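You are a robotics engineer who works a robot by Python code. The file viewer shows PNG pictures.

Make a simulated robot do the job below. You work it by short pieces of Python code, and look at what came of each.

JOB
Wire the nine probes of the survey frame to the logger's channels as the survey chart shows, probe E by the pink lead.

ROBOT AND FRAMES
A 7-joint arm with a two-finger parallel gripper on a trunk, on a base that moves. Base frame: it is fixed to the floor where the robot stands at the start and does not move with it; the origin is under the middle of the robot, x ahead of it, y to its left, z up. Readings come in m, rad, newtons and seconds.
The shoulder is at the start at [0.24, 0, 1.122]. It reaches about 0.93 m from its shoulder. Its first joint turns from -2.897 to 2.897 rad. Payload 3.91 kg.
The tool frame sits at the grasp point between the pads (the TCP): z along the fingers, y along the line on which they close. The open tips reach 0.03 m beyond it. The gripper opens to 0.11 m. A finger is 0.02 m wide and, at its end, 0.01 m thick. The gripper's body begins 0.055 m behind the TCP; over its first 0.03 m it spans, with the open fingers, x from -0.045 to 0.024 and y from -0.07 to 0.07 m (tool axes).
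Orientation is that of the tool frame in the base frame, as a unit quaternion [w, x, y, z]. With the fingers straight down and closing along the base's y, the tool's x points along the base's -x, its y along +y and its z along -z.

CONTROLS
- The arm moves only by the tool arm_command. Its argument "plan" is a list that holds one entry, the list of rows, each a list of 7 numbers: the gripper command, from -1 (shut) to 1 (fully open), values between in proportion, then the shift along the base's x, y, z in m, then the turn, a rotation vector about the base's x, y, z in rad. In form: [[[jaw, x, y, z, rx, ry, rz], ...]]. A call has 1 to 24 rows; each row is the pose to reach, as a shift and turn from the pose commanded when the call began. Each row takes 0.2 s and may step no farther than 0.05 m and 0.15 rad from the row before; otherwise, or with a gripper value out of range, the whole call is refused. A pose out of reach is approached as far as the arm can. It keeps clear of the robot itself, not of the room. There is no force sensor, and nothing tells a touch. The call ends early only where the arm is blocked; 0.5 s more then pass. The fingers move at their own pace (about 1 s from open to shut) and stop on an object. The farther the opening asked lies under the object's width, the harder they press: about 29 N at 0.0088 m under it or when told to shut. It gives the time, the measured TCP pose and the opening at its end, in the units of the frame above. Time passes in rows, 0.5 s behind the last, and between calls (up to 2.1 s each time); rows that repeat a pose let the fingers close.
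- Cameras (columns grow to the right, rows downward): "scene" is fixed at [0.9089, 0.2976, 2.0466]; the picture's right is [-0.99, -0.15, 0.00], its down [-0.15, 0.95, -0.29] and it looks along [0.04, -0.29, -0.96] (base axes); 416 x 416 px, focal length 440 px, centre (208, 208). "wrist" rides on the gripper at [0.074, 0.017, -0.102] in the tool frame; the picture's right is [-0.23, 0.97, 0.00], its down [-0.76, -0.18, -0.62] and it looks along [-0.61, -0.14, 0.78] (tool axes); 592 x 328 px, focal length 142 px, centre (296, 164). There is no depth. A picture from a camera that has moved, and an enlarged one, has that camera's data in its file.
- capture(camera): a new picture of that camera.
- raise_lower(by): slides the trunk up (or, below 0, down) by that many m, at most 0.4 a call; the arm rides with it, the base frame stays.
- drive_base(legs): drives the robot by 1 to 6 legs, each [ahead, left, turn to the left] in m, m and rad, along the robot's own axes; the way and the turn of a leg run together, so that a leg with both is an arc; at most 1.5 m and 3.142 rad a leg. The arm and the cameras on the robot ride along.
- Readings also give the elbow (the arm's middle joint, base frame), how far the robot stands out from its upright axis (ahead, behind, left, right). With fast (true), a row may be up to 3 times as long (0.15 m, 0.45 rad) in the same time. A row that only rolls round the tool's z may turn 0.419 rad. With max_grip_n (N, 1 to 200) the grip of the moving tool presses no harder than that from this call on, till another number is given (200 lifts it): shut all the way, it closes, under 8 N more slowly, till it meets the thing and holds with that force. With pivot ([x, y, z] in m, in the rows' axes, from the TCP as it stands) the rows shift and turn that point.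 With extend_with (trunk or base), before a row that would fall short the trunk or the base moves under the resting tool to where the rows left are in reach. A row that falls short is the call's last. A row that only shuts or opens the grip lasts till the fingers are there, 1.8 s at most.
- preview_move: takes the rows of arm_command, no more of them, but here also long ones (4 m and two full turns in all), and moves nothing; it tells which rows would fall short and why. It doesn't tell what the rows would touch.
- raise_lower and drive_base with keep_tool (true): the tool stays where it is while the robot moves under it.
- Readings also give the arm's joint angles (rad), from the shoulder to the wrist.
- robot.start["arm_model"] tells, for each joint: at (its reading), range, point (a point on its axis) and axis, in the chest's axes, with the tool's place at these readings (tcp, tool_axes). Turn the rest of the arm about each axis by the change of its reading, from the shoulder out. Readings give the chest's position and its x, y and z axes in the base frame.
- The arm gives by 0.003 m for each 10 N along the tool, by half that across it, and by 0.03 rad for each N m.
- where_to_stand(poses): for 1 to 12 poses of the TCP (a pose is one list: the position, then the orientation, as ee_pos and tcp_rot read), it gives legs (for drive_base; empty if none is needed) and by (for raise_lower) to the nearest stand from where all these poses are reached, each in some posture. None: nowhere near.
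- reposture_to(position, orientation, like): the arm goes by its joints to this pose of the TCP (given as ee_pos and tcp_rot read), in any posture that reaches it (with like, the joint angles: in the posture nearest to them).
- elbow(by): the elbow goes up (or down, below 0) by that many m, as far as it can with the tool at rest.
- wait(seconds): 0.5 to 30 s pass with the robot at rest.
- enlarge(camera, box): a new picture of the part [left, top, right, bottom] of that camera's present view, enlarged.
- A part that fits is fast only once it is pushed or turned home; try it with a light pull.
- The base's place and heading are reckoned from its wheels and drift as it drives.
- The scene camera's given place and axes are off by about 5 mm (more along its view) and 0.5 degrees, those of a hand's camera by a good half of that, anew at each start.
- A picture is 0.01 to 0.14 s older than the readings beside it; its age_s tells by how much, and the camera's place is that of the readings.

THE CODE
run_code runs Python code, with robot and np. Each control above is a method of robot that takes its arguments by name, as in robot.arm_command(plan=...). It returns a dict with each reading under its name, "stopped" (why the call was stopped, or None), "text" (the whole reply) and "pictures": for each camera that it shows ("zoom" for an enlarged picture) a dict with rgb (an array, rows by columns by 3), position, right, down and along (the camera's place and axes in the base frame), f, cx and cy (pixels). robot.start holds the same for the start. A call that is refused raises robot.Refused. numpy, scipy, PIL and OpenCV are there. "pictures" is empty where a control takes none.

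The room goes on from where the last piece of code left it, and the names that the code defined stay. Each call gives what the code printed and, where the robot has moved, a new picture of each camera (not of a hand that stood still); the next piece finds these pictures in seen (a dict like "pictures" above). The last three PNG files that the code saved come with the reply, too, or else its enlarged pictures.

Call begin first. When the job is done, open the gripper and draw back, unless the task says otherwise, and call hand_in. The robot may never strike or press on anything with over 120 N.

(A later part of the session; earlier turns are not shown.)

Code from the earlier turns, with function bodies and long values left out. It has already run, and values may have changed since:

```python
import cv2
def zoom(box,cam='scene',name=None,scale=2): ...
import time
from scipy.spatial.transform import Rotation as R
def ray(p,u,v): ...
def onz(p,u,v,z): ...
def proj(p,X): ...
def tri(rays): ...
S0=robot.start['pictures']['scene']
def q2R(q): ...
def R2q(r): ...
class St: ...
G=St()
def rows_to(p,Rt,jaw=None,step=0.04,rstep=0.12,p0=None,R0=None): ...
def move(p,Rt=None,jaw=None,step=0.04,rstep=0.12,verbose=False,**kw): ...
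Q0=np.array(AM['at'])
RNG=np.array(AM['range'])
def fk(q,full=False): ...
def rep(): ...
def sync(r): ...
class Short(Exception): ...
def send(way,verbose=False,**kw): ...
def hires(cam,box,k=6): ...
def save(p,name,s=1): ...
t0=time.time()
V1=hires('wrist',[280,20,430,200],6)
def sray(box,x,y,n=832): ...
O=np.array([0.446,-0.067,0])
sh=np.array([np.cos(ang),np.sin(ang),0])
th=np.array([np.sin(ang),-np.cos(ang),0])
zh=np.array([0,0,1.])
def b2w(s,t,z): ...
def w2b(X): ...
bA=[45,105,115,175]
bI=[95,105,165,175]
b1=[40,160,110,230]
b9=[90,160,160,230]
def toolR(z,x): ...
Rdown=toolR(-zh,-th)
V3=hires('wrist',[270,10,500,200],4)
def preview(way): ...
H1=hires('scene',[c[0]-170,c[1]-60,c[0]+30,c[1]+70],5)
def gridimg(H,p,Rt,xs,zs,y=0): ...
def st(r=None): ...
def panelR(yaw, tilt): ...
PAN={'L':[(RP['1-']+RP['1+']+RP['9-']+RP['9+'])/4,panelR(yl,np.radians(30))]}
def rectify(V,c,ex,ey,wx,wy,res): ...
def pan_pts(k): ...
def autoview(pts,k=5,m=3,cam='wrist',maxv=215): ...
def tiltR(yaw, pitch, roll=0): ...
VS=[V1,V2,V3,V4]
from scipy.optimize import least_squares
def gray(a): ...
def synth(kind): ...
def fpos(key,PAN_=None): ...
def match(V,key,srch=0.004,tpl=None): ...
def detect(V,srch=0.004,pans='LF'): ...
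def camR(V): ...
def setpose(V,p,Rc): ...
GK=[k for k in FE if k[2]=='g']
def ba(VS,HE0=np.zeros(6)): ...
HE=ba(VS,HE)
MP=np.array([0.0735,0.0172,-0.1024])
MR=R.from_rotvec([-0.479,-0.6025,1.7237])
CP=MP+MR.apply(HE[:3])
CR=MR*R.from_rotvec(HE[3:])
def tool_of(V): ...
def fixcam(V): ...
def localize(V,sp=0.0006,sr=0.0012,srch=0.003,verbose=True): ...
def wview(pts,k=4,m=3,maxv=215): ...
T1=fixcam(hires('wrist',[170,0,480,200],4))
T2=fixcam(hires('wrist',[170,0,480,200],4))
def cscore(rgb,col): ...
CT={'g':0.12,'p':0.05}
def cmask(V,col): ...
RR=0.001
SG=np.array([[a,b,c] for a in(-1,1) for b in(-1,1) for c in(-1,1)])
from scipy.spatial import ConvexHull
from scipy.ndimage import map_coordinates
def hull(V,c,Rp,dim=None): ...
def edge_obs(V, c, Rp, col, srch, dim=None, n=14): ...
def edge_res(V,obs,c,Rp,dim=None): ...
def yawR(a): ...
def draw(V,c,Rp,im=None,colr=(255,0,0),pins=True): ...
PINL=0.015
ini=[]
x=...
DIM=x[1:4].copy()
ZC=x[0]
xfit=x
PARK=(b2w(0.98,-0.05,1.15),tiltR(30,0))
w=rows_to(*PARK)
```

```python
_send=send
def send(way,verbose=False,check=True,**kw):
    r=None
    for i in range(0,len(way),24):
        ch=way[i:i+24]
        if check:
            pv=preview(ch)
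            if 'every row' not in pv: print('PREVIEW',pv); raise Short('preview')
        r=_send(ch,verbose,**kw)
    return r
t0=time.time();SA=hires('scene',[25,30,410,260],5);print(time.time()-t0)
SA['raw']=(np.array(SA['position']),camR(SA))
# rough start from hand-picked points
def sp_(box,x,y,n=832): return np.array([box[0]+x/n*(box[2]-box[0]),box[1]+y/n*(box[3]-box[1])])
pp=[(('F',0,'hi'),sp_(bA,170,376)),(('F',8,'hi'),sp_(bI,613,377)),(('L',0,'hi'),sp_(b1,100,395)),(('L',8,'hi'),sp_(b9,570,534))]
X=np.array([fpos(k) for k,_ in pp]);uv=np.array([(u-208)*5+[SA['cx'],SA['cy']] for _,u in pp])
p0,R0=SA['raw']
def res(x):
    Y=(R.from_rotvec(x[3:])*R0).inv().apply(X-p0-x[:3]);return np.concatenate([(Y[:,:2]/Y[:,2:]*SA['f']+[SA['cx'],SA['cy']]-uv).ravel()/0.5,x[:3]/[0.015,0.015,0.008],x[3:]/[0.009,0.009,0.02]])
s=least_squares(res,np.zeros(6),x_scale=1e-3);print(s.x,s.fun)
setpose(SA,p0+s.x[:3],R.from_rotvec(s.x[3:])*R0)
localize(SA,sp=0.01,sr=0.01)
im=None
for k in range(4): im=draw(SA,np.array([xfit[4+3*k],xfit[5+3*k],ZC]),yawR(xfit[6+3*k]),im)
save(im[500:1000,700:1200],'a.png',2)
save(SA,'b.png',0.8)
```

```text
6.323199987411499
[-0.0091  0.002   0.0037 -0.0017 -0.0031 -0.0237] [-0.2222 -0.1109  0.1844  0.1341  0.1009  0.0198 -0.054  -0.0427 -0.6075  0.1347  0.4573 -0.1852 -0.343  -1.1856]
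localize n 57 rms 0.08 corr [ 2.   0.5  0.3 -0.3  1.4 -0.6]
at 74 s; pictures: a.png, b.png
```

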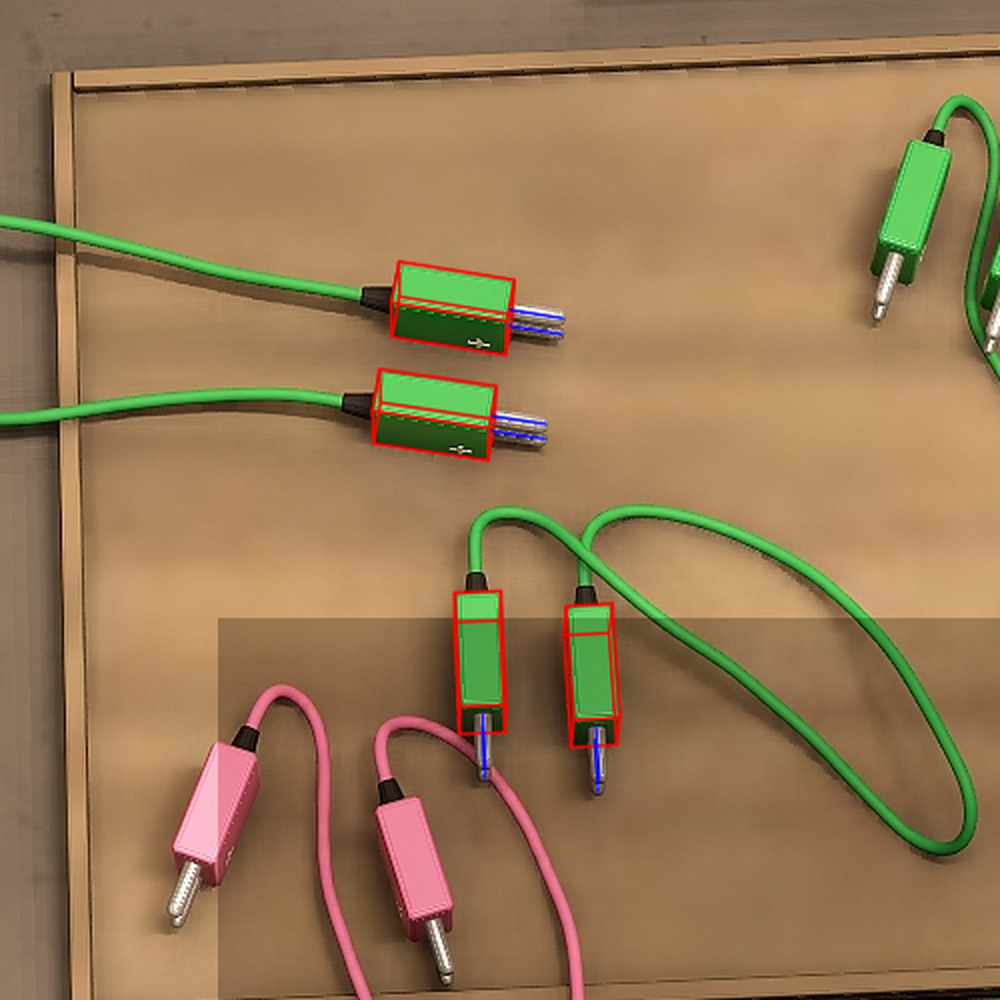

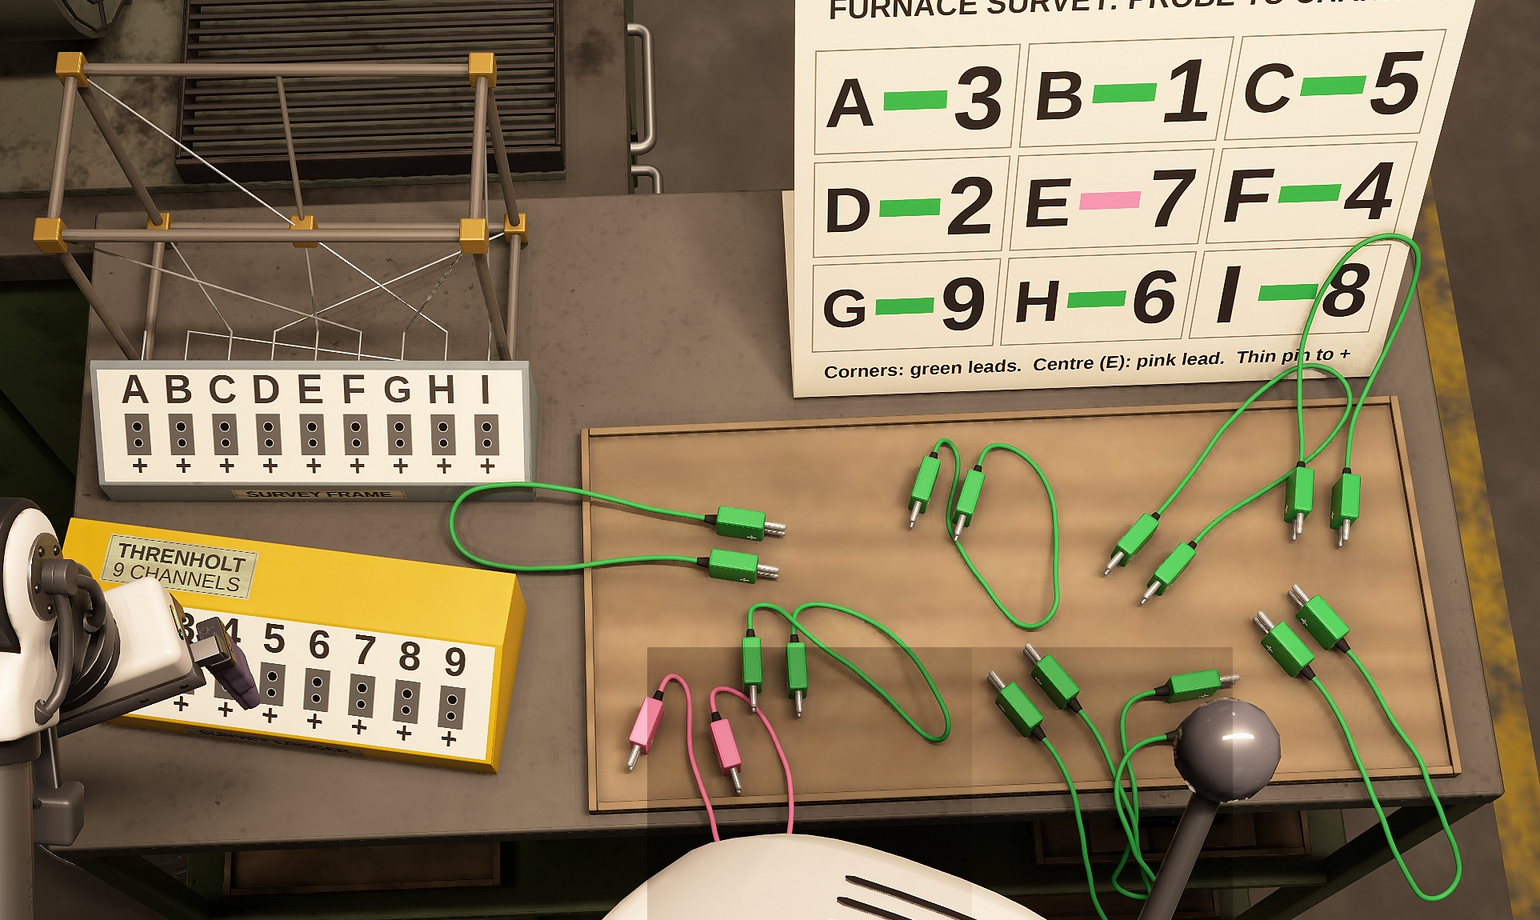

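```python
SCP,SCR=np.array(SA['position']),camR(SA)
def sview(box,k=5):
    V=hires('scene',box,k);setpose(V,SCP,SCR);return V
S1=dict(S0);setpose(S1,SCP,SCR)
def sa(x,y): return ray(SA,x/0.8,y/0.8)
for nm,l in {'cubeA':[sa(50,235),ray(V1,818,858),ray(V3,762,712)],'cubeI':[sa(474,235),ray(V1,191,945)],'centre':[sa(304,231),ray(V1,421,878),ray(VS[11],808,290),ray(VS[9],175,452)],
 'chart BL':[sa(794,397),ray(T1,358,653),ray(T2,402,573)],'chart G':[sa(812,353),ray(T2,365,632)],'tray BL':[sa(582,429),ray(T1,617,586),ray(T2,641,632)],'log back bottom9':[sa(526,609),ray(T1,709,272),ray(T2,866,496)]}.items():
    X,e=tri(l);print(nm,w2b(X),np.round(e,4),'rel F',(X-PAN['F'][0])@PAN['F'][1][:,0],(X-PAN['F'][0])@np.cross(zh,PAN['F'][1][:,0]),X[2]-PAN['F'][0][2])
for nm,(x,y) in {'tray FL':(590,813),'tray FR':(1461,774),'tray BR':(1397,396),'tray BL':(582,429)}.items(): print(nm,w2b(onz(SA,x/0.8,y/0.8,0.918)))
print('chart BR',w2b(onz(SA,1372/0.8,378/0.8,0.905)),'bench FR',w2b(onz(SA,1503/0.8,795/0.8,0.905)))
def fitplug(Vs,c,yaw,col,srchs=(0.004,0.002,0.001),flat=0,verbose=True,freez=False):
    x=np.array([c[0],c[1],yaw,0.0]);z=ZC if not flat else ZC-(DIM[2]-DIM[1])/2
    Rf_=R.from_rotvec([flat*np.pi/2,0,0])
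    for srch in srchs:
        ob=[edge_obs(V,np.array([x[0],x[1],z+x[3]]),yawR(x[2])*Rf_,col,srch) for V in Vs]
        x0=x.copy()
        f=lambda x: np.concatenate([edge_res(V,o,np.array([x[0],x[1],z+x[3]]),yawR(x[2])*Rf_)/(srch*0.25) for V,o in zip(Vs,ob)]+[(x-x0)[:3]/[0.01,0.01,0.5],[x[3]/(0.002 if freez else 1e-5)]])
        s=least_squares(f,x,loss='cauchy',x_scale=[1e-3,1e-3,0.05,1e-3]);x=s.x
    e=abs(s.fun[:-4])*srch*0.25;c=np.array([x[0],x[1],z+x[3]])
    if verbose: print('plug',w2b(c),'dir',round(np.degrees(wrap(x[2]-YT))),'n',len(e),'inl',int((e<0.0004).sum()),'med',round(float(np.median(e))*1000,2) if len(e) else None)
    return c,x[2]
def wrap(a): return (a+np.pi)%(2*np.pi)-np.pi
YT=np.arctan2(th[1],th[0])  # dir 0: pins point away from the robot; +90: toward the panels (left)
ends={'1a':((717,522),(766,526)),'1b':((710,564),(757,569)),'2a':((751,632),(753,684)),'2b':((796,643),(798,690)),'3a':((655,698),(637,752)),'3b':((720,718),(733,768)),
'4a':((932,456),(917,504)),'4b':((975,470),(961,518)),'5a':((1153,517),(1120,558)),'5b':((1189,545),(1155,586)),'6a':((1301,466),(1298,516)),'6b':((1348,472),(1344,522)),
'7a':((1306,672),(1272,630)),'7b':((1340,644),(1306,603)),'8a':((1033,729),(1001,688)),'8b':((1071,701),(1039,660)),'9a':((1170,690),(1220,682))}
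PL={}
for k,(b,f_) in ends.items():
    B=onz(SA,b[0]/0.8,b[1]/0.8,ZC);F=onz(SA,f_[0]/0.8,f_[1]/0.8,ZC);print(k,end=' ')
    PL[k]=fitplug([SA],(B+F)/2,np.arctan2(*(F-B)[1::-1]),'p' if k[0]=='3' else 'g')
im=None
for k,(c,y) in PL.items(): im=draw(SA,c,yawR(y),im)
save(im[480:1050,700:1800],'a.png',1.4)
```

```text
cubeA [0.8996 0.3424 1.1063] [0.0014 0.0014 0.0004] rel F -0.1302251861404027 0.057906325241305574 0.15405504130553505
cubeI [0.6401 0.3316 1.1   ] [0.0005 0.0005] rel F 0.12939831706862168 0.06317101153541632 0.14776941784343856
centre [0.7656 0.3957 1.0157] [0.0002 0.0008 0.0004 0.001 ] rel F 0.0003022765865604352 0.11943955786896752 0.0634259366009311
chart BL [0.4383 0.3079 0.9075] [0.     0.0002 0.0002] rel F 0.33248811964296565 0.05207740148923882 -0.04475248194281556
chart G [0.4253 0.3239 0.9421] [0.0004 0.0004] rel F 0.3444159344325567 0.06880545667125605 -0.010143782247978628
tray BL [0.5911 0.2882 0.9153] [0.0003 0.0003 0.0002] rel F 0.18116743079976166 0.022908919782202553 -0.0369963703809707
log back bottom9 [0.6344 0.1567 0.9096] [0.0003 0.0004 0.0004] rel F 0.14609173018952643 -0.11104009549058802 -0.04271204515213756
tray FL [0.5952 0.007  0.918 ]
tray FR [ 0.0154 -0.0015  0.918 ]
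tray BR [0.0104 0.2772 0.918 ]
tray BL [0.5907 0.2867 0.918 ]
chart BR [0.0202 0.2989 0.905 ] bench FR [-0.0158 -0.0145  0.905 ]
1a plug [0.4831 0.2045 0.9251] dir -103 n 47 inl 47 med 0.05
1b plug [0.4901 0.1733 0.9251] dir -103 n 47 inl 47 med 0.08
2a plug [0.4815 0.1068 0.9251] dir 180 n 35 inl 35 med 0.08
2b plug [0.452  0.0958 0.9251] dir 180 n 45 inl 45 med 0.09
3a plug [0.5547 0.0632 0.9251] dir 156 n 38 inl 38 med 0.09
3b plug [0.503  0.045  0.9251] dir -166 n 41 inl 40 med 0.13
4a plug [0.3536 0.226  0.9251] dir 158 n 46 inl 46 med 0.14
4b plug [0.324  0.2141 0.9251] dir 159 n 45 inl 41 med 0.19
5a plug [0.2125 0.1764 0.9251] dir 135 n 44 inl 44 med 0.09
5b plug [0.1902 0.1537 0.9251] dir 135 n 46 inl 45 med 0.17
6a plug [0.0943 0.2023 0.9251] dir 169 n 34 inl 33 med 0.1
6b plug [0.0631 0.1953 0.9251] dir 168 n 40 inl 40 med 0.06
7a plug [0.1197 0.0904 0.9251] dir 34 n 47 inl 47 med 0.06
7b plug [0.0932 0.108  0.9251] dir 34 n 47 inl 47 med 0.07
8a plug [0.3054 0.0591 0.9251] dir 33 n 37 inl 37 med 0.07
8b plug [0.2791 0.0769 0.9251] dir 34 n 42 inl 42 med 0.05
9a plug [0.1879 0.0683 0.9251] dir -84 n 39 inl 39 med 0.06
at 74 s; pictures: a.png
```

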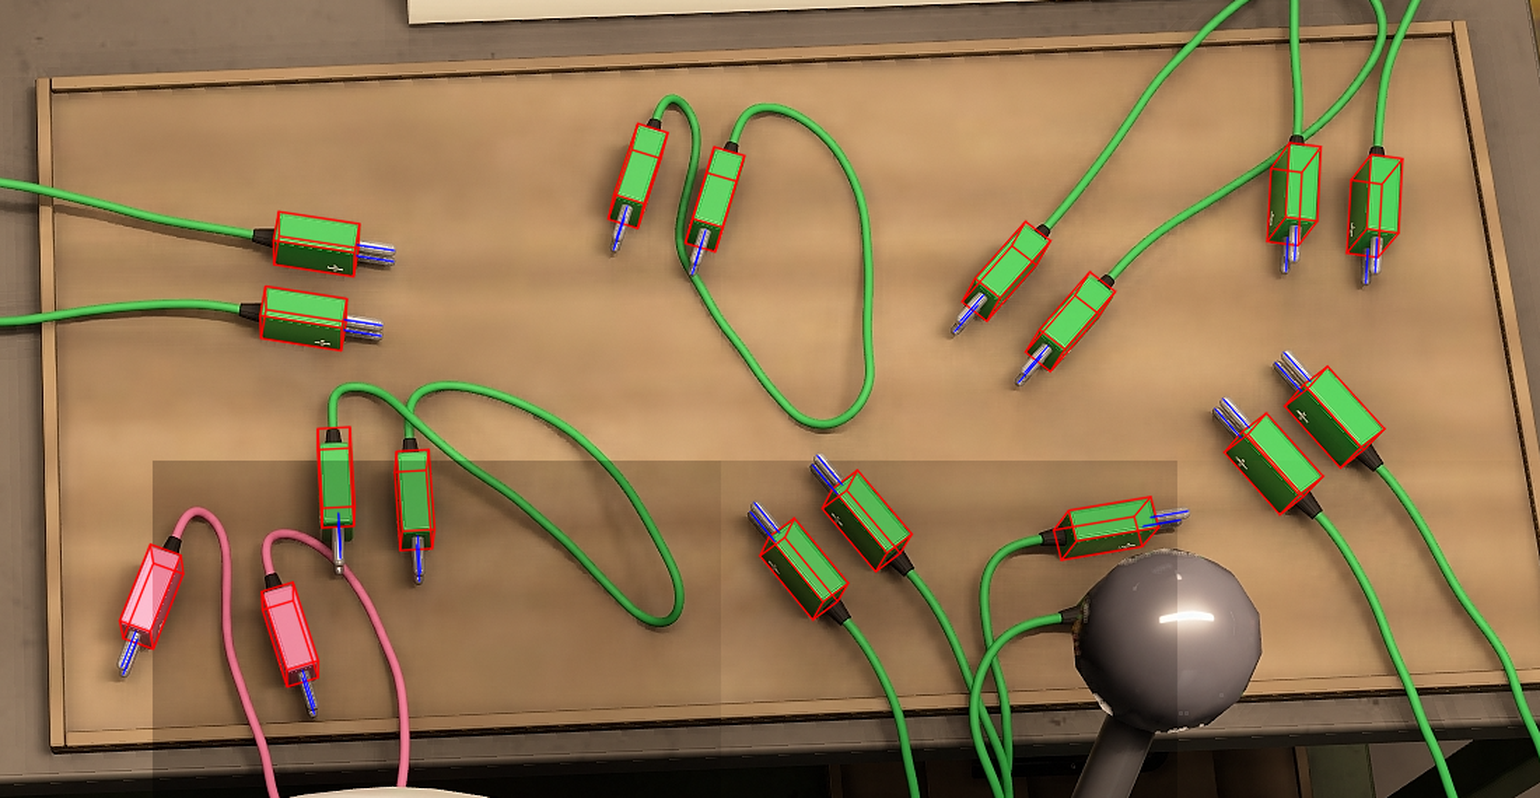

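```python
setpose(H1,SCP,SCR);hp=np.array(H1['rd']['ee_pos']);hR=q2R(H1['rd']['tcp_rot'])
def ortho(V,p,Rt,c,ex,ey,wx,wy,res=0.00025):
    im=rectify(V,p+Rt.apply(c),Rt.apply(ex),Rt.apply(ey),wx,wy,res).copy()
    c=np.array(c);cx=c@ex;cy=c@ey
    for v in np.arange(-0.3,0.3,0.01):
        x=int(round((v-cx+wx/2)/res));y=int(round((cy-v+wy/2)/res))
        big=abs(round(v*100))%5==0
        if 0<=x<im.shape[1]:
            im[::(2 if big else 6),x]=(0,255,255) if big else (255,0,0);cv2.putText(im,str(int(round(v*100))),(x+2,12),0,0.4,(255,255,255))
        if 0<=y<im.shape[0]:
            im[y,::(2 if big else 6)]=(0,255,255) if big else (255,0,0);cv2.putText(im,str(int(round(v*100))),(2,y-2),0,0.4,(255,255,255))
    return im
print(hR.inv().apply(SCP-hp))
save(ortho(H1,hp,hR,[0.025,0,-0.1],np.array([0,0,1.]),np.array([-1.,0,0]),0.30,0.17),'a.png')
for q4 in (2.0,2.2,2.4,2.56):
    q=Q0.copy();q[3]=q4;_,_,pts_,_=fk(q,True);print(q4,np.linalg.norm(pts_[5]-pts_[1]))
q[3]=0.3;_,_,pts_,_=fk(q,True);print(np.linalg.norm(pts_[5]-pts_[1]),'shoulder',w2b(np.array(G.last['chest position'])+0.1*np.array(G.last['chest axes'][0])))
```

```text
[ 0.0023 -0.911  -0.0718]
2.0 0.44846147083705923
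2.2 0.3895374209923125
2.4 0.32672124253290363
2.56 0.2740865921794318
0.722540461718998 shoulder [ 0.4811 -0.1779  1.1703]
at 74 s; pictures: a.png
```

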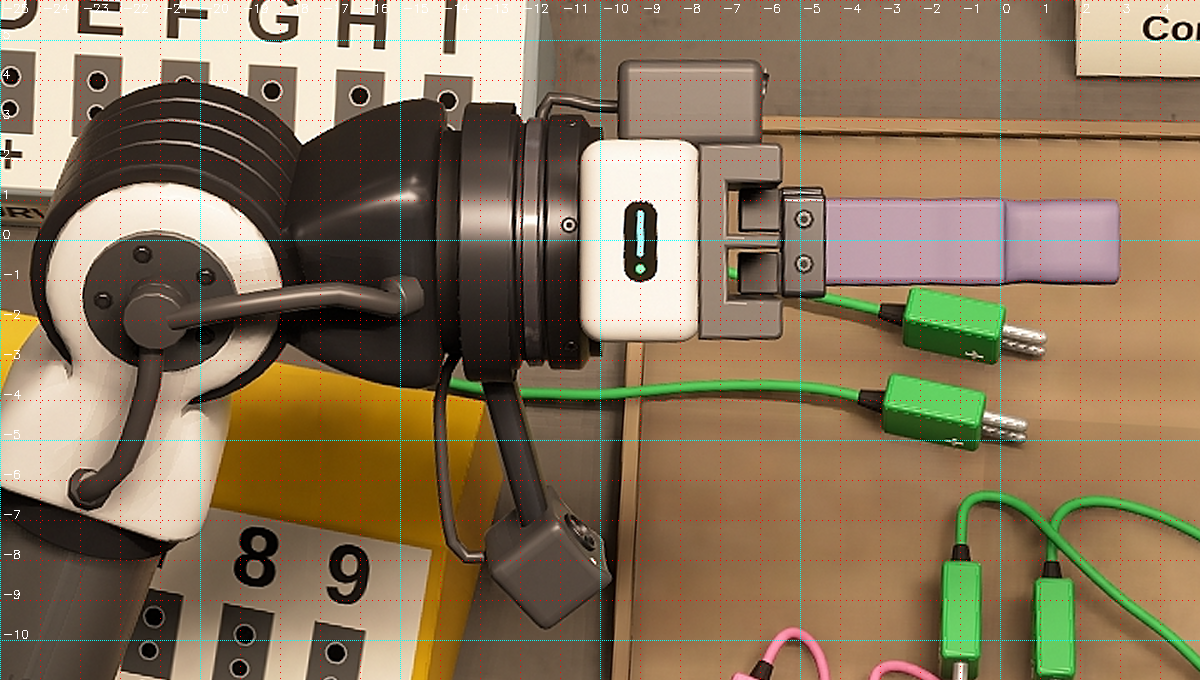

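```python
def grasp(c,Rp,phi,aT=None,uT=None):
    ph=np.radians(phi);a=Rp.apply([1,0,0]);u=Rp.apply([0,0,1])
    if aT is None: aT=DIM[0]/2-0.0045-0.0105*np.sin(ph)
    if uT is None: uT=-DIM[2]/2+0.004+0.0105*np.cos(ph)
    z=np.cos(ph)*a-np.sin(ph)*u;x=-(np.sin(ph)*a+np.cos(ph)*u)
    return c+aT*a+uT*u-0.03*z,toolR(z,x)
def seat(pn,i,gap=0.0):
    c,Rp=PAN[pn];s=(fpos((pn,i,'hi'))+fpos((pn,i,'lo')))/2;n=Rp[:,2];u=Rp[:,1]
    return s+n*(DIM[0]/2+gap),R.from_matrix(np.array([-n,np.cross(u,-n),u]).T)
def dirR(d): return yawR(YT+np.radians(d))
def ik(p,Rt,chest,hd,q0=None,it=60,wz=None):
    Rb=yawR(hd);pc=Rb.inv().apply(p-chest);Rc=(Rb.inv()*Rt)
    q=np.array([-1.2,1.7,1.3,1.9,-1.8,-1.4,0.]) if q0 is None else np.array(q0,float)
    for _ in range(it):
        pp,Rm,pts_,ax=fk(q,True);e=np.r_[pc-pp,0.3*(Rc*R.from_matrix(Rm).inv()).as_rotvec()]
        J=np.vstack([np.cross(ax,pp-pts_).T,0.3*ax.T]);dq=J.T@np.linalg.solve(J@J.T+1e-4*np.eye(6),e)
        q=np.clip(q+dq*min(1,0.3/max(abs(dq).max(),1e-9)),RNG[:,0],RNG[:,1])
        if np.linalg.norm(e)<1e-4: break
    return q,np.linalg.norm(e),chest+Rb.apply(pts_[3])
keyp={'A':grasp(*seat('F',0),34),'I':grasp(*seat('F',8),34),'A+':grasp(*seat('F',0,0.1),34),'1':grasp(*seat('L',0),45),'9':grasp(*seat('L',8),45),'9+':grasp(*seat('L',8,0.1),45),'1+':grasp(*seat('L',0,0.1),45),
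 'st1':grasp(b2w(0.49,0.24,ZC),dirR(-10),34),'st2':grasp(b2w(0.56,0.22,ZC),dirR(-10),45),'front':grasp(b2w(0.85,0.04,ZC),dirR(0),45),'6b':grasp(PL['6b'][0],dirR(-12),90),'7b':grasp(PL['7b'][0],dirR(34),90),'3b':grasp(PL['3b'][0],dirR(14),90)}
for sb,tb,psi in [(0.489,-0.42,0),(0.33,-0.43,45),(0.30,-0.44,55)]:
    hd=YT+np.radians(psi);ch=b2w(sb,tb,1.165)+yawR(hd).apply([0.14,0,0]);shd=ch+yawR(hd).apply([0.1,0,0]);print('stand',sb,tb,psi,w2b(shd))
    for k,(p,Rt) in keyp.items():
        q,e,el=ik(p,Rt,ch,hd);print('  ',k,'d %.2f'%np.linalg.norm(p-Rt.apply([0,0,0.205])-shd),np.round(q,2),'%.3f'%e,np.round(w2b(el),2))
# cord of lead 1
cs=[(706,520),(600,500),(520,484),(470,492),(450,522),(470,556),(540,571),(620,563),(698,563)]
print(tri([sa(450,522),ray(T1,838,410)]),w2b(tri([sa(450,522),ray(T1,838,410)])[0]))
```

```text
stand 0.489 -0.42 0 [ 0.489 -0.18   1.165]
   A d 0.62 [-1.33  1.67  1.62  1.26 -1.67 -1.62  0.14] 0.000 [ 0.83 -0.06  1.2 ]
   I d 0.49 [-1.27  1.74  1.62  1.85 -1.75 -1.54 -0.51] 0.000 [ 0.82 -0.04  1.22]
   A+ d 0.60 [-1.47  1.78  1.51  1.38 -1.76 -1.73  0.13] 0.000 [ 0.84 -0.11  1.24]
   1 d 0.55 [-1.68  1.71  1.64  1.62 -1.64 -1.75  0.26] 0.000 [ 0.85 -0.18  1.21]
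   9 d 0.36 [-1.69  1.77  1.58  2.3  -1.81 -1.67 -0.41] 0.000 [ 0.84 -0.19  1.24]
   9+ d 0.34 [-1.87  1.83  1.31  2.36 -2.02 -1.81 -0.33] 0.000 [ 0.83 -0.25  1.27]
   1+ d 0.54 [-1.81  1.79  1.49  1.67 -1.71 -1.88  0.33] 0.000 [ 0.84 -0.23  1.25]
   st1 d 0.26 [-1.58  1.19  1.93  2.57 -0.28 -1.12 -1.01] 0.022 [ 0.82 -0.15  1.02]
   st2 d 0.27 [-1.72  1.35  1.8   2.57 -0.71 -1.05 -0.82] 0.003 [ 0.84 -0.2   1.08]
   front d 0.37 [-2.58  1.17  1.61  2.25 -1.52 -1.06  0.4 ] 0.000 [ 0.69 -0.44  1.02]
   6b d 0.57 [ 0.1   1.71  1.76  1.53 -1.72 -1.39 -1.39] 0.000 [0.42 0.17 1.21]
   7b d 0.49 [ 0.04  1.78  1.76  1.85 -1.72 -1.33 -2.44] 0.000 [0.44 0.17 1.23]
   3b d 0.23 [-1.41  1.78  1.67  2.57 -1.57 -1.34 -1.52] 0.070 [ 0.83 -0.09  1.24]
stand 0.33 -0.43 45 [ 0.4997 -0.2603  1.165 ]
   A d 0.68 [-0.27  1.68  1.7   0.89 -1.72 -1.61  0.24] 0.000 [ 0.79 -0.05  1.2 ]
   I d 0.56 [-0.26  1.76  1.69  1.55 -1.79 -1.52 -0.42] 0.000 [ 0.79 -0.05  1.23]
   A+ d 0.65 [-0.43  1.81  1.62  1.09 -1.79 -1.71  0.19] 0.000 [ 0.82 -0.11  1.25]
   1 d 0.59 [-0.66  1.76  1.73  1.41 -1.72 -1.7   0.26] 0.000 [ 0.85 -0.18  1.23]
   9 d 0.42 [-0.67  1.83  1.66  2.08 -1.86 -1.61 -0.4 ] 0.000 [ 0.84 -0.18  1.25]
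   9+ d 0.40 [-0.85  1.95  1.44  2.17 -2.04 -1.71 -0.34] 0.000 [ 0.83 -0.25  1.3 ]
   1+ d 0.58 [-0.8   1.87  1.61  1.49 -1.8  -1.81  0.31] 0.000 [ 0.84 -0.23  1.27]
   st1 d 0.33 [-0.56  1.22  1.8   2.38 -0.36 -1.08 -1.05] 0.000 [ 0.82 -0.15  1.03]
   st2 d 0.34 [-0.69  1.4   1.74  2.36 -0.75 -1.01 -0.9 ] 0.000 [ 0.85 -0.19  1.1 ]
   front d 0.38 [-1.55  1.25  1.63  2.22 -1.39 -0.94  0.16] 0.000 [ 0.77 -0.47  1.05]
   6b d 0.63 [ 0.96  1.71  1.81  1.21 -1.79 -1.4  -1.14] 0.000 [0.4  0.09 1.21]
   7b d 0.55 [ 0.85  1.81  1.84  1.62 -1.81 -1.29 -2.2 ] 0.000 [0.44 0.09 1.24]
   3b d 0.31 [-0.44  1.81  1.7   2.46 -1.62 -1.31 -1.46] 0.000 [ 0.82 -0.11  1.24]
stand 0.3 -0.44 55 [ 0.4966 -0.3023  1.165 ]
   A d 0.72 [ 0.15  1.65  1.72  0.46 -1.71 -1.64  0.42] 0.000 [ 0.73 -0.03  1.19]
   I d 0.60 [ 0.02  1.75  1.71  1.36 -1.79 -1.54 -0.34] 0.000 [ 0.76 -0.06  1.22]
   A+ d 0.69 [-0.09  1.8   1.66  0.83 -1.78 -1.73  0.28] 0.000 [ 0.78 -0.1   1.24]
   1 d 0.63 [-0.35  1.75  1.75  1.24 -1.72 -1.71  0.3 ] 0.000 [ 0.83 -0.18  1.22]
   9 d 0.46 [-0.39  1.83  1.69  1.94 -1.87 -1.62 -0.36] 0.000 [ 0.83 -0.19  1.25]
   9+ d 0.44 [-0.56  1.97  1.5   2.04 -2.03 -1.7  -0.31] 0.000 [ 0.83 -0.25  1.31]
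   1+ d 0.61 [-0.5   1.87  1.65  1.34 -1.79 -1.81  0.33] 0.000 [ 0.84 -0.23  1.27]
   st1 d 0.37 [-0.3   1.26  1.75  2.25 -0.41 -1.02 -1.05] 0.000 [ 0.81 -0.17  1.05]
   st2 d 0.38 [-0.42  1.43  1.72  2.23 -0.79 -0.96 -0.88] 0.000 [ 0.84 -0.2   1.11]
   front d 0.40 [-1.25  1.29  1.63  2.15 -1.35 -0.89  0.07] 0.000 [ 0.8  -0.48  1.06]
   6b d 0.66 [ 1.18  1.69  1.83  1.03 -1.81 -1.42 -1.01] 0.000 [0.39 0.04 1.2 ]
   7b d 0.58 [ 1.03  1.81  1.87  1.5  -1.84 -1.3  -2.08] 0.000 [0.44 0.05 1.24]
   3b d 0.35 [-0.2   1.8   1.71  2.33 -1.64 -1.31 -1.39] 0.000 [ 0.81 -0.13  1.24]
(array([ 1.1619, -0.1551,  0.9126]), [0.002728086549402246, 0.002728086549401994]) [0.6867 0.2207 0.9126]
at 74 s; pictures: none, as the robot has not moved
```

```python
move(b2w(0.68,0.12,1.16),tiltR(0,5))
x,y,hd=G.last['robot x, y, heading'];tgt=b2w(0.35,-0.43,0)-[x,y,0];loc=yawR(-hd).apply(tgt);turn=wrap(YT+np.radians(45)-hd);print(loc,turn)
r=robot.drive_base(legs=[[float(loc[0]),float(loc[1]),0],[0,0,float(turn)]]);print(r['text']);G.last=robot.wait(seconds=1);sync(G.last);st()
move(b2w(0.78,0.16,1.11),tiltR(0,0),verbose=True);G.last=robot.wait(seconds=0.5);st()
N1=wview(np.vstack([pan_pts('L'),pan_pts('F')]),4,m=15);save(N1,'a.png')
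save(np.vstack([rectify(N1,PAN[k][0],PAN[k][1][:,0],PAN[k][1][:,1],0.32,0.1,0.0004) for k in 'LF']),'b.png')
```

```text
[-0.0053 -0.1394  0.    ] 0.8140973958179392
clock: 79.1
ee_pos: [1.2723, 0.303, 1.1607]
tcp_rot: [0.042, 0.269, 0.962, -0.013]
width: 0.1098
joint angles: [-1.801, 1.864, 1.131, 2.171, -2.025, -1.669, -0.496]
elbow: [1.0555, 0.602, 1.2861]
trunk travel left (down, up): [-0.684, -0.002]
robot x, y, heading: [0.7092, 0.4182, -0.568]
stands out: [0.577, 0.34, 0.414, 0.34]
chest position: [0.827, 0.3438, 1.1696]
chest axes: [[0.8435, -0.5372, 0.0], [0.5372, 0.8435, 0.0001], [0.0, -0.0001, 1.0]]
tcp b [ 0.8812 -0.209   1.1607] elbow b [ 0.7241 -0.5429  1.2861] q [-1.801, 1.864, 1.131, 2.171, -2.025, -1.669, -0.496] w 0.1098 chest z 1.1696
err mm [ 0.8 -1.7  1.7] mrad [ 7.  2. -4.] w 0.1098 q [-0.642, 1.885, 1.452, 1.744, -1.902, -1.634, -0.309]
tcp b [0.7801 0.1607 1.1127] elbow b [ 0.8609 -0.1907  1.2843] q [-0.646, 1.883, 1.452, 1.747, -1.901, -1.628, -0.312] w 0.1098 chest z 1.1706
at 83 s; pictures: scene, wrist, a.png, b.png
```

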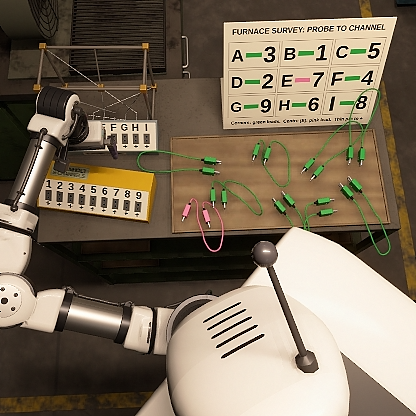

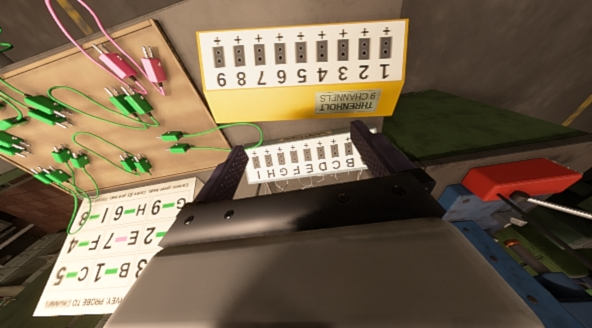

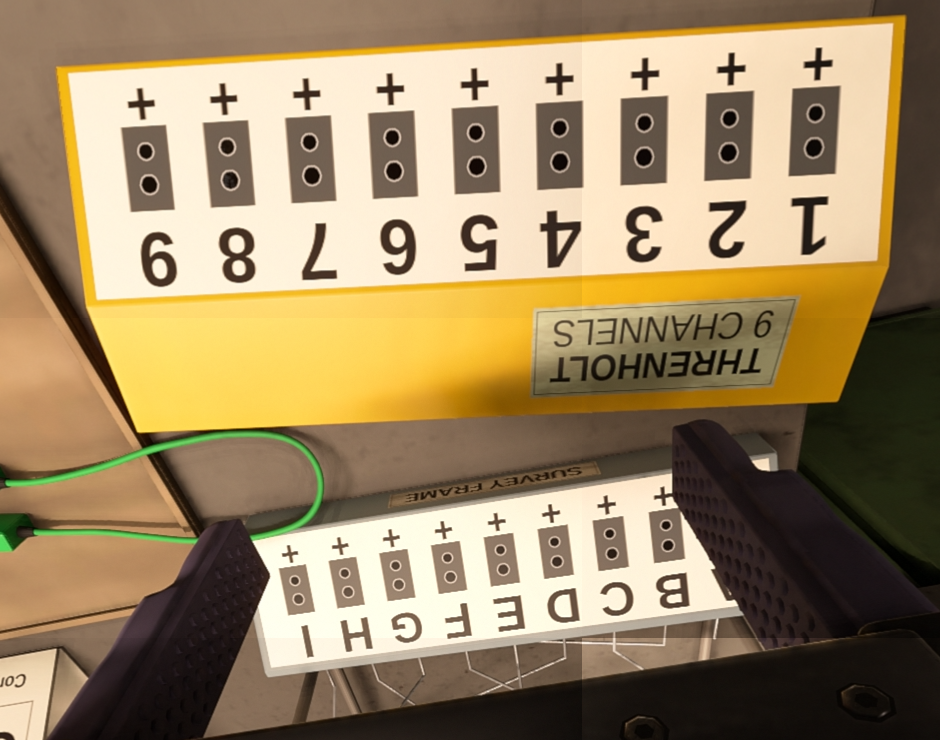

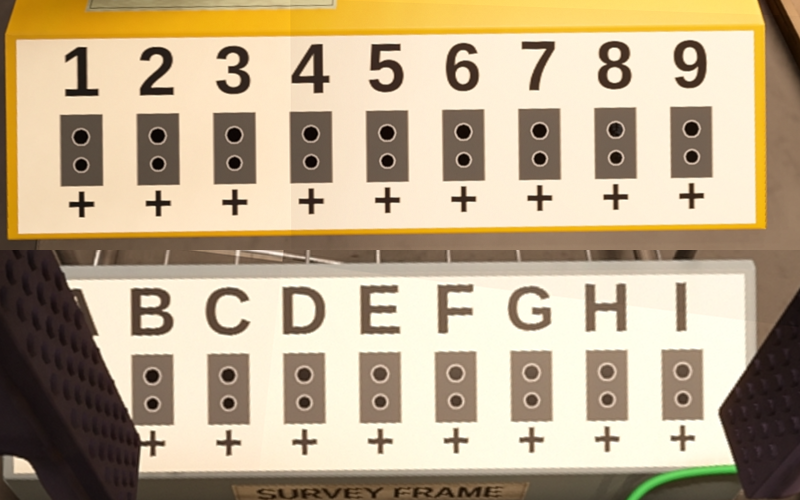

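```python
def coarse(V,srch=0.014):
    det={}
    for key in GK:
        m=match(V,key,srch)
        if m is not None and m[1]>0.85: det[key]=m
    p0,R0=np.array(V['position']),camR(V)
    X=np.array([fpos(k) for k in det]);uv=np.array([m[0] for m in det.values()])
    def res(x):
        Y=(R.from_rotvec(x[3:])*R0).inv().apply(X-p0-x[:3])
        return np.concatenate([((Y[:,:2]/Y[:,2:]*V['f']+[V['cx'],V['cy']]-uv)/0.5).ravel(),x[:3]/[0.02,0.02,0.001],x[3:]/[0.001,0.001,0.03]])
    s=least_squares(res,np.zeros(6),loss='cauchy',x_scale=1e-3,f_scale=3)
    setpose(V,p0+s.x[:3],R.from_rotvec(s.x[3:])*R0);return len(det)
def reframe(Rz,t):
    global O,sh,th,SCP,SCR,YT,Rdown
    f=lambda X: Rz.apply(X)+t
    O=f(O);O[2]=0;sh=Rz.apply(sh);th=Rz.apply(th);SCP=f(SCP);SCR=Rz*SCR;YT=np.arctan2(th[1],th[0]);Rdown=toolR(-zh,-th)
    for k in PAN: PAN[k]=[f(PAN[k][0]),Rz.as_matrix()@PAN[k][1]]
    for k in PL: PL[k]=(f(PL[k][0]),PL[k][1]+Rz.as_rotvec()[2])
NV=[N1]
for (s,t,z,yaw,pit,rol) in [(0.84,0.20,1.08,-20,10,0),(0.70,0.12,1.07,10,15,0),(0.58,0.22,1.07,70,35,0)]:
    move(b2w(s,t,z),tiltR(yaw,pit,rol),verbose=True);G.last=robot.wait(seconds=0.5)
    NV.append(wview(np.vstack([pan_pts('L'),pan_pts('F')]),4,m=15) if yaw<50 else fixcam(hires('wrist',[120,0,420,200],4)))
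A_=[];B_=[];yw=[]
for V in NV:
    V['meas']=(np.array(V['position']),camR(V));print(coarse(V));localize(V,sp=0.003,sr=0.004)
    dR=V['meas'][1]*camR(V).inv();yw.append(dR.as_rotvec());A_.append(V['position']);B_.append(V['meas'][0])
print(np.array(yw)*1000);Rz=yawR(np.mean(yw,0)[2]);dt=np.array(B_)-Rz.apply(A_);print((dt-dt.mean(0))*1000,dt.mean(0))
save(NV[-1],'a.png')
```

```text
err mm [1.  0.3 2.5] mrad [-0. -1. -1.] w 0.1098 q [-0.648, 1.738, 1.442, 1.595, -1.775, -1.522, 0.197]
err mm [-0.7  0.5  2. ] mrad [ 6. -5.  4.] w 0.1098 q [-0.799, 1.845, 1.398, 2.217, -1.7, -1.365, -0.82]
err mm [-1.3 -1.5  3.5] mrad [ 4. -1.  9.] w 0.1098 q [-0.066, 1.937, 1.621, 1.981, -1.433, -1.791, -2.278]
17
localize n 67 rms 0.14 corr [ 0.  -0.1  0.   0.3  0.2  0.2]
16
localize n 54 rms 0.21 corr [ 0.1  0.  -0.1 -0.4  0.1 -0. ]
16
localize n 58 rms 0.14 corr [ 0.1  0.   0.  -0.1  0.7  0.2]
3
localize n 38 rms 0.12 corr [ 0.7 -0.4 -0.4 -0.4  0.6  0.6]
[[-0.5162 -0.1538 11.5884]
 [ 1.0806  0.012  12.0389]
 [ 0.2335 -1.0433 11.6733]
 [ 0.3848 -0.7296 12.3307]]
[[-0.5424  0.6355  0.3869]
 [ 0.3465 -0.6134 -0.7092]
 [ 0.2244  0.4685 -0.3012]
 [-0.0285 -0.4906  0.6235]] [ 0.0054 -0.0078  0.0001]
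at 90 s; pictures: scene, wrist, a.png
```

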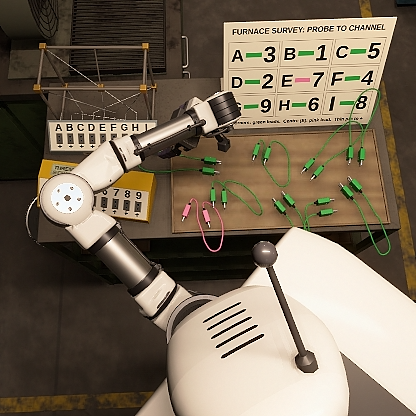

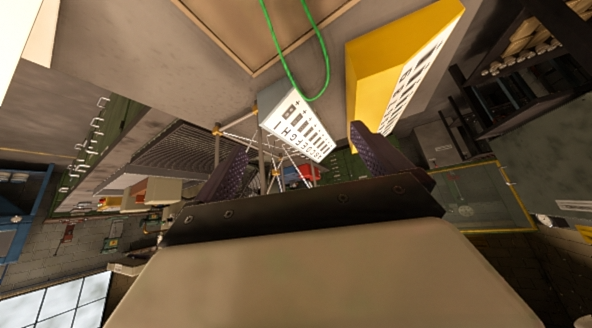

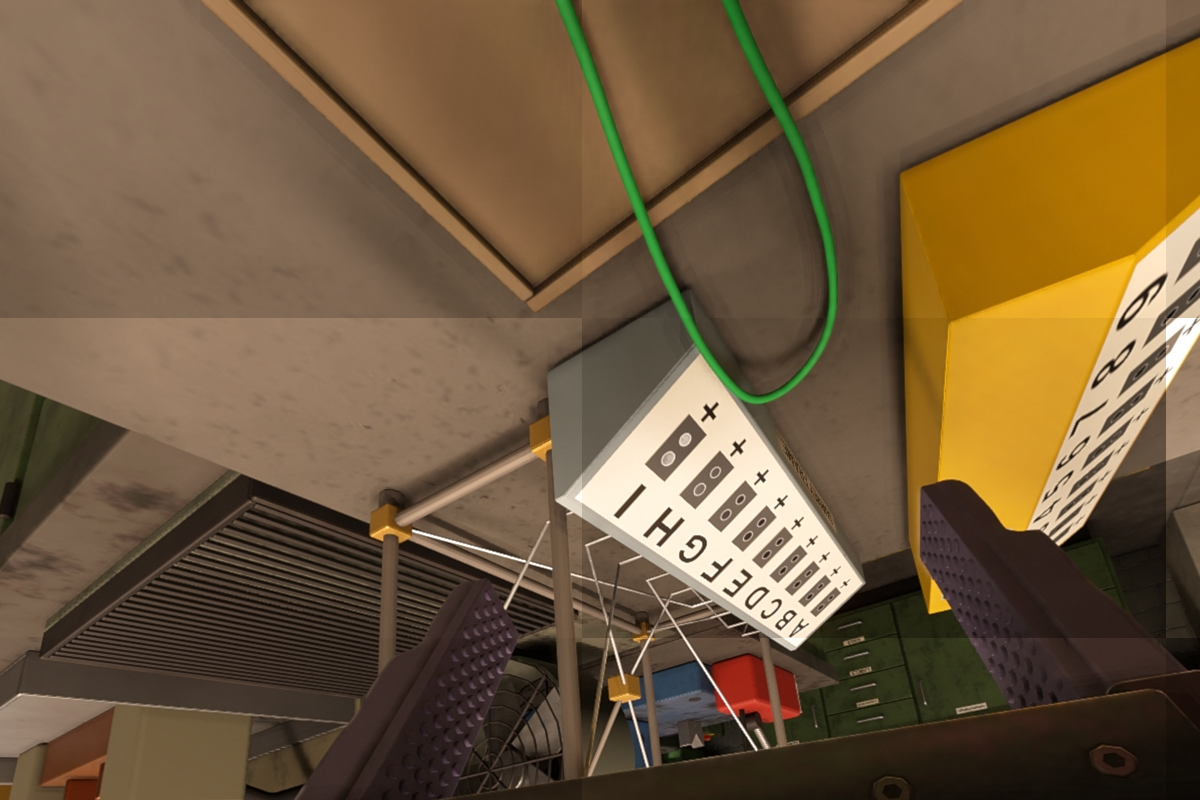

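```python
V=NV[-1];cF,RF=PAN['F'];eF=RF[:,0];bF=np.cross(zh,eF)
def onplane(V,u,v,P,n):
    o,d=ray(V,u,v);return o+d*((P-o)@n)/(d@n)
for nm,(u,v),e in [('post I low',(559,530),0.13),('post I high',(573,770),0.13),('post I edge',(565,770),0.13),('post A',(776,725),-0.13),('back post',(388,600),0.13)]:
    X=onplane(V,u,v,cF+e*eF,eF)-cF;print(nm,X@bF,X[2])
# cord of lead 1 from two pictures
from scipy.interpolate import splprep,splev
def curve(p,n=300):
    tck,_=splprep(np.array(p,float).T,s=0,k=3);return np.array(splev(np.linspace(0,1,n),tck)).T
cS=curve([(706,520),(650,511),(600,498),(550,487),(500,484),(466,492),(451,520),(466,553),(510,569),(560,570),(620,563),(660,560),(698,563)])/0.8
cT=curve([(411,507),(500,506),(600,514),(700,516),(780,498),(822,468),(839,415),(820,372),(760,357),(690,365),(600,387),(500,421),(401,435)])
Xs=[]
for i in range(0,300,12):
    best=min(((tri([ray(SA,*cS[i]),ray(T1,*cT[j])]),j) for j in range(max(0,i-40),min(300,i+40),2)),key=lambda a:a[0][1][0]+abs(a[0][0][2]-0.925)*0.02)
    Xs.append(best[0][0])
Xs=np.array(Xs);print(np.round(w2b(Xs),3));print(np.linalg.norm(np.diff(Xs[:,:2],axis=0),axis=1).sum())
reframe(Rz,dt.mean(0))
PL['2a']=(Rz.apply([xfit[10],xfit[11],ZC])+dt.mean(0),xfit[12]+Rz.as_rotvec()[2])
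```

```text
post I low 0.05976837599741567 0.021932241893923177
post I high 0.06056149568860738 0.13099510114716661
post I edge 0.06465197061754009 0.13032349044233205
post A 0.06284199446199183 0.08694899142081525
back post 0.18045272549477342 0.018971533435250487
[[0.507 0.209 0.926]
 [0.522 0.209 0.931]
 [0.537 0.214 0.93 ]
 [0.551 0.216 0.933]
 [0.566 0.221 0.933]
 [0.581 0.226 0.935]
 [0.595 0.231 0.934]
 [0.609 0.234 0.937]
 [0.624 0.238 0.935]
 [0.639 0.239 0.937]
 [0.655 0.241 0.933]
 [0.67  0.239 0.929]
 [0.681 0.228 0.927]
 [0.683 0.214 0.922]
 [0.676 0.199 0.919]
 [0.664 0.191 0.916]
 [0.648 0.182 0.925]
 [0.632 0.176 0.933]
 [0.616 0.17  0.946]
 [0.603 0.175 0.933]
 [0.587 0.176 0.932]
 [0.573 0.177 0.932]
 [0.558 0.177 0.937]
 [0.543 0.174 0.942]
 [0.528 0.172 0.946]]
0.3705305308366206
at 90 s; pictures: none, as the robot has not moved
```

```python
move(b2w(0.70,0.16,1.10),tiltR(20,10))
move(b2w(0.78,0.20,1.07),tiltR(-4,0));G.last=robot.wait(seconds=0.5)
def truepose(verbose=False,k=4):
    c,Rp=PAN['F'];V=wview(np.array([c+Rp@[x,y,0] for x in(-0.075,0.075) for y in(-0.03,0.045)]),k)
    localize(V,sp=0.002,sr=0.001,verbose=verbose);return tool_of(V)
p0=G.p.copy()
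for d in [(0,0,0),(0.5,0,0),(1,0,0),(0.5,0,0),(0,0,0),(0,0.5,0),(0,1,0),(0,0,0),(0,0,-1),(0,0,-5),(0,0,-10),(0,0,-15),(0,0,0)]:
    r=move(p0+(d[0]*sh+d[1]*th+d[2]*zh)/1000);p,Rt=truepose()
    print(d,'true-cmd',np.round((w2b(p)-w2b(G.p))*1000,2),'rot',np.round((Rt*G.R.inv()).as_rotvec()*1000,1),'ee-true',np.round((w2b(r['ee_pos'])-w2b(p))*1000,1),r['joint angles'])
G.last=robot.wait(seconds=2);p,Rt=truepose();print(np.round((w2b(p)-w2b(G.p))*1000,2))
```

```text
(0, 0, 0) true-cmd [-1.01  0.89  2.93] rot [0.6 1.7 1.6] ee-true [ 0.1 -0.4  0.3] [-0.541, 1.698, 1.414, 1.653, -1.714, -1.716, -0.262]
(0.5, 0, 0) true-cmd [-0.66  0.87  2.98] rot [-0.2  1.1  1.6] ee-true [0.7 0.6 0.7] [-0.541, 1.698, 1.414, 1.651, -1.714, -1.716, -0.258]
(1, 0, 0) true-cmd [0.03 0.99 2.99] rot [0.2 1.7 1.3] ee-true [ 0.5 -0.  -0.5] [-0.541, 1.698, 1.414, 1.649, -1.712, -1.716, -0.257]
(0.5, 0, 0) true-cmd [-0.3   0.81  2.91] rot [0.5 1.2 2. ] ee-true [ 0.6  0.9 -1.3] [-0.541, 1.698, 1.414, 1.651, -1.712, -1.716, -0.258]
(0, 0, 0) true-cmd [-0.06  0.78  2.92] rot [-0.2  0.6  2. ] ee-true [ 0.7  1.  -1.3] [-0.541, 1.698, 1.414, 1.651, -1.712, -1.716, -0.258]
(0, 0.5, 0) true-cmd [-0.06  1.33  3.02] rot [-0.4  1.2  2. ] ee-true [ 0.2  0.9 -0.8] [-0.538, 1.698, 1.414, 1.648, -1.712, -1.716, -0.258]
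(0, 1, 0) true-cmd [0.09 0.89 2.97] rot [0.3 1.8 1.8] ee-true [ 0.1  0.7 -0.8] [-0.538, 1.698, 1.414, 1.648, -1.712, -1.716, -0.258]
(0, 0, 0) true-cmd [0.24 0.77 2.83] rot [-0.6  1.5  1.3] ee-true [ 0.1 -0.6 -0.6] [-0.541, 1.698, 1.414, 1.651, -1.712, -1.716, -0.258]
(0, 0, -1) true-cmd [0.24 0.82 3.  ] rot [0.  2.3 1.1] ee-true [-0.6  0.7  0.5] [-0.541, 1.696, 1.415, 1.653, -1.71, -1.716, -0.258]
(0, 0, -5) true-cmd [0.14 0.8  2.74] rot [0.3 2.7 1.4] ee-true [-0.  -0.3 -0.4] [-0.543, 1.689, 1.419, 1.655, -1.705, -1.712, -0.26]
(0, 0, -10) true-cmd [0.3  0.14 2.02] rot [0.5 1.8 1.5] ee-true [-0.8 -0.2 -0.4] [-0.546, 1.696, 1.436, 1.662, -1.71, -1.693, -0.26]
(0, 0, -15) true-cmd [0.25 0.28 2.69] rot [0.6 2.9 1.3] ee-true [ 0.2 -0.3 -0.9] [-0.548, 1.689, 1.44, 1.663, -1.703, -1.689, -0.26]
(0, 0, 0) true-cmd [-0.47  0.09  2.77] rot [-0.5  2.7  1.2] ee-true [-0.7 -0.3  0.1] [-0.543, 1.705, 1.417, 1.655, -1.721, -1.712, -0.26]
[-0.49  0.04  2.84]
at 102 s; pictures: scene, wrist, 332_zoom.png, 336_zoom.png, 339_zoom.png
```

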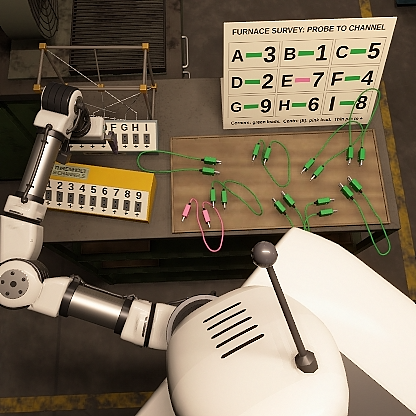

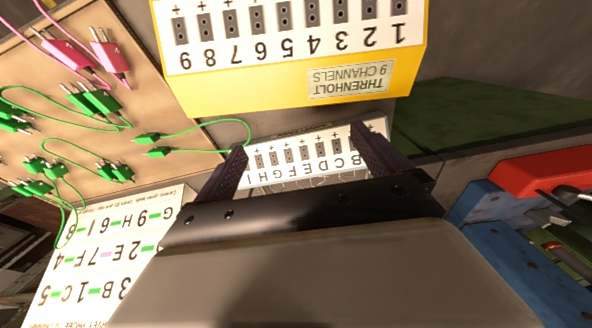

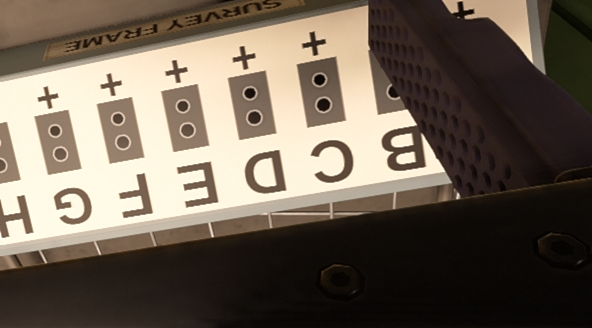

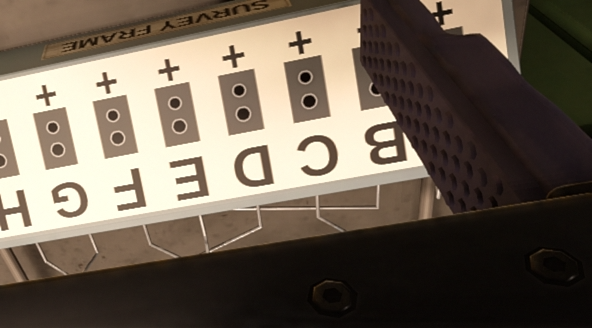

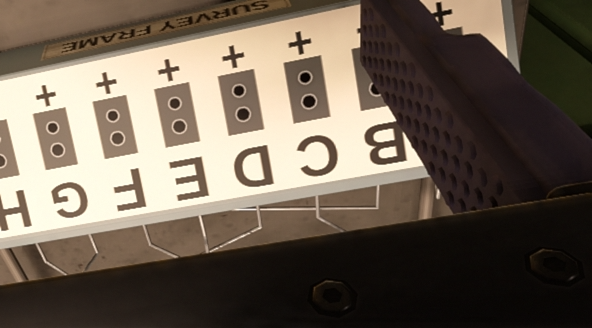

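```python
def J(w): return float(np.clip(w/0.055-1,-1,1))
def trust(V=None,g=0.5):
    # pull the tracked pose toward what is measured (only in free air)
    if V is None: p,Rt=np.array(G.last['ee_pos']),q2R(G.last['tcp_rot'])
    else: p,Rt=tool_of(V)
    G.p=G.p+g*(p-G.p);G.R=R.from_rotvec(g*(Rt*G.R.inv()).as_rotvec())*G.R
p,Rt=truepose();G.p=p.copy();G.R=Rt
def rest(s=0.5):
    G.last=robot.wait(seconds=s);return G.last
def raybox(o,d,lo,hi):
    with np.errstate(divide='ignore',invalid='ignore'):
        t1=(lo-o)/d;t2=(hi-o)/d
    tn=np.nanmax(np.minimum(t1,t2),-1);tf=np.nanmin(np.maximum(t1,t2),-1)
    return np.where(tn<tf,tn,np.inf)
def finger_boxes(w,m=0.0007):
    out=[]
    for s in(-1,1):
        for z0,z1,t,hx in[(0,0.03,0.0105,0.0103),(-0.06,0.001,0.018,0.0108)]:
            ys=sorted([s*(w/2-m),s*(w/2+t+m)]);out.append((np.array([-hx-m,ys[0],z0]),np.array([hx+m,ys[1],z1+m])))
    out.append((np.array([-0.03,-0.075,-0.09]),np.array([0.0255,0.075,-0.054])))
    return out
_edge_obs=edge_obs
def edge_obs(V,c,Rp,col,srch,dim=None,n=20):
    ob=_edge_obs(V,c,Rp,col,srch,dim,n)
    if V.get('cam')!='wrist' or not ob: return ob
    p,Rt=tool_of(V);E=np.array([o[2] for o in ob]);X=c+Rp.apply(SG*(DIM/2-RR))
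    D=V['along']+np.outer((E[:,0]-V['cx'])/V['f'],V['right'])+np.outer((E[:,1]-V['cy'])/V['f'],V['down']);D/=np.linalg.norm(D,axis=1)[:,None]
    dist=[]
    for o,d in zip(ob,D):
        e=X[o[1]]-X[o[0]];t=np.linalg.lstsq(np.array([d,-e]).T,X[o[0]]-V['position'],rcond=None)[0];dist.append(t[0])
    Dt=Rt.inv().apply(D);w=V['rd']['width'];w=max(w,0.0125) if w>0.004 else w
    hit=np.min([raybox(CP,Dt,lo,hi) for lo,hi in finger_boxes(w)],0)
    keep=hit>np.array(dist)+0.002
    return [o for o,k in zip(ob,keep) if k]
def plugpts(c,Rp,m=0.012): return c+Rp.apply(SG*(DIM/2+m)+[0.004,0,0])
def drawobs(V,im,ob):
    for o in ob: cv2.circle(im,tuple(np.round((o[2]-0.5)*16).astype(int)),16,(255,255,0),-1,cv2.LINE_AA,4)
    return im
def col_of(k): return 'p' if k[0]=='3' else 'g'
ZB={}
def hover(k,phi=90,h=0.03,w=0.022,dyaw=0):
    c,y=PL[k];p,Rt=grasp(c,yawR(y),phi,aT=0.0 if phi>70 else None)
    return p+zh*h,Rt
p,Rt=hover('1b',h=0.12);move(b2w(0.66,0.17,1.09),tiltR(-30,0));move(p,Rt,jaw=J(0.022));trust()
p,Rt=hover('1b',h=0.03);move(p,Rt,verbose=True);rest();st()
c,y=PL['1b'];V=wview(plugpts(c,yawR(y),0.03),6);trust(V)
c2,y2=fitplug([V],c,y,'g',srchs=(0.003,0.0015,0.0008));print((c2-c)*1000,np.degrees(y2-y))
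save(drawobs(V,draw(V,c2,yawR(y2)),edge_obs(V,c2,yawR(y2),'g',0.0008)),'a.png',1.5)
```

```text
err mm [-0.7  0.8  1.3] mrad [0. 2. 2.] w 0.0224 q [-0.147, 1.543, 1.518, 2.049, -1.573, -1.628, 0.695]
tcp b [0.4896 0.172  0.9787] elbow b [ 0.7962 -0.0243  1.1607] q [-0.148, 1.543, 1.518, 2.051, -1.573, -1.628, 0.695] w 0.0224 chest z 1.1701
plug [0.489  0.1732 0.9251] dir -103 n 64 inl 56 med 0.1
[-1.0832 -0.0309 -0.1026] 0.29840267934614834
at 108 s; pictures: scene, wrist, a.png
```

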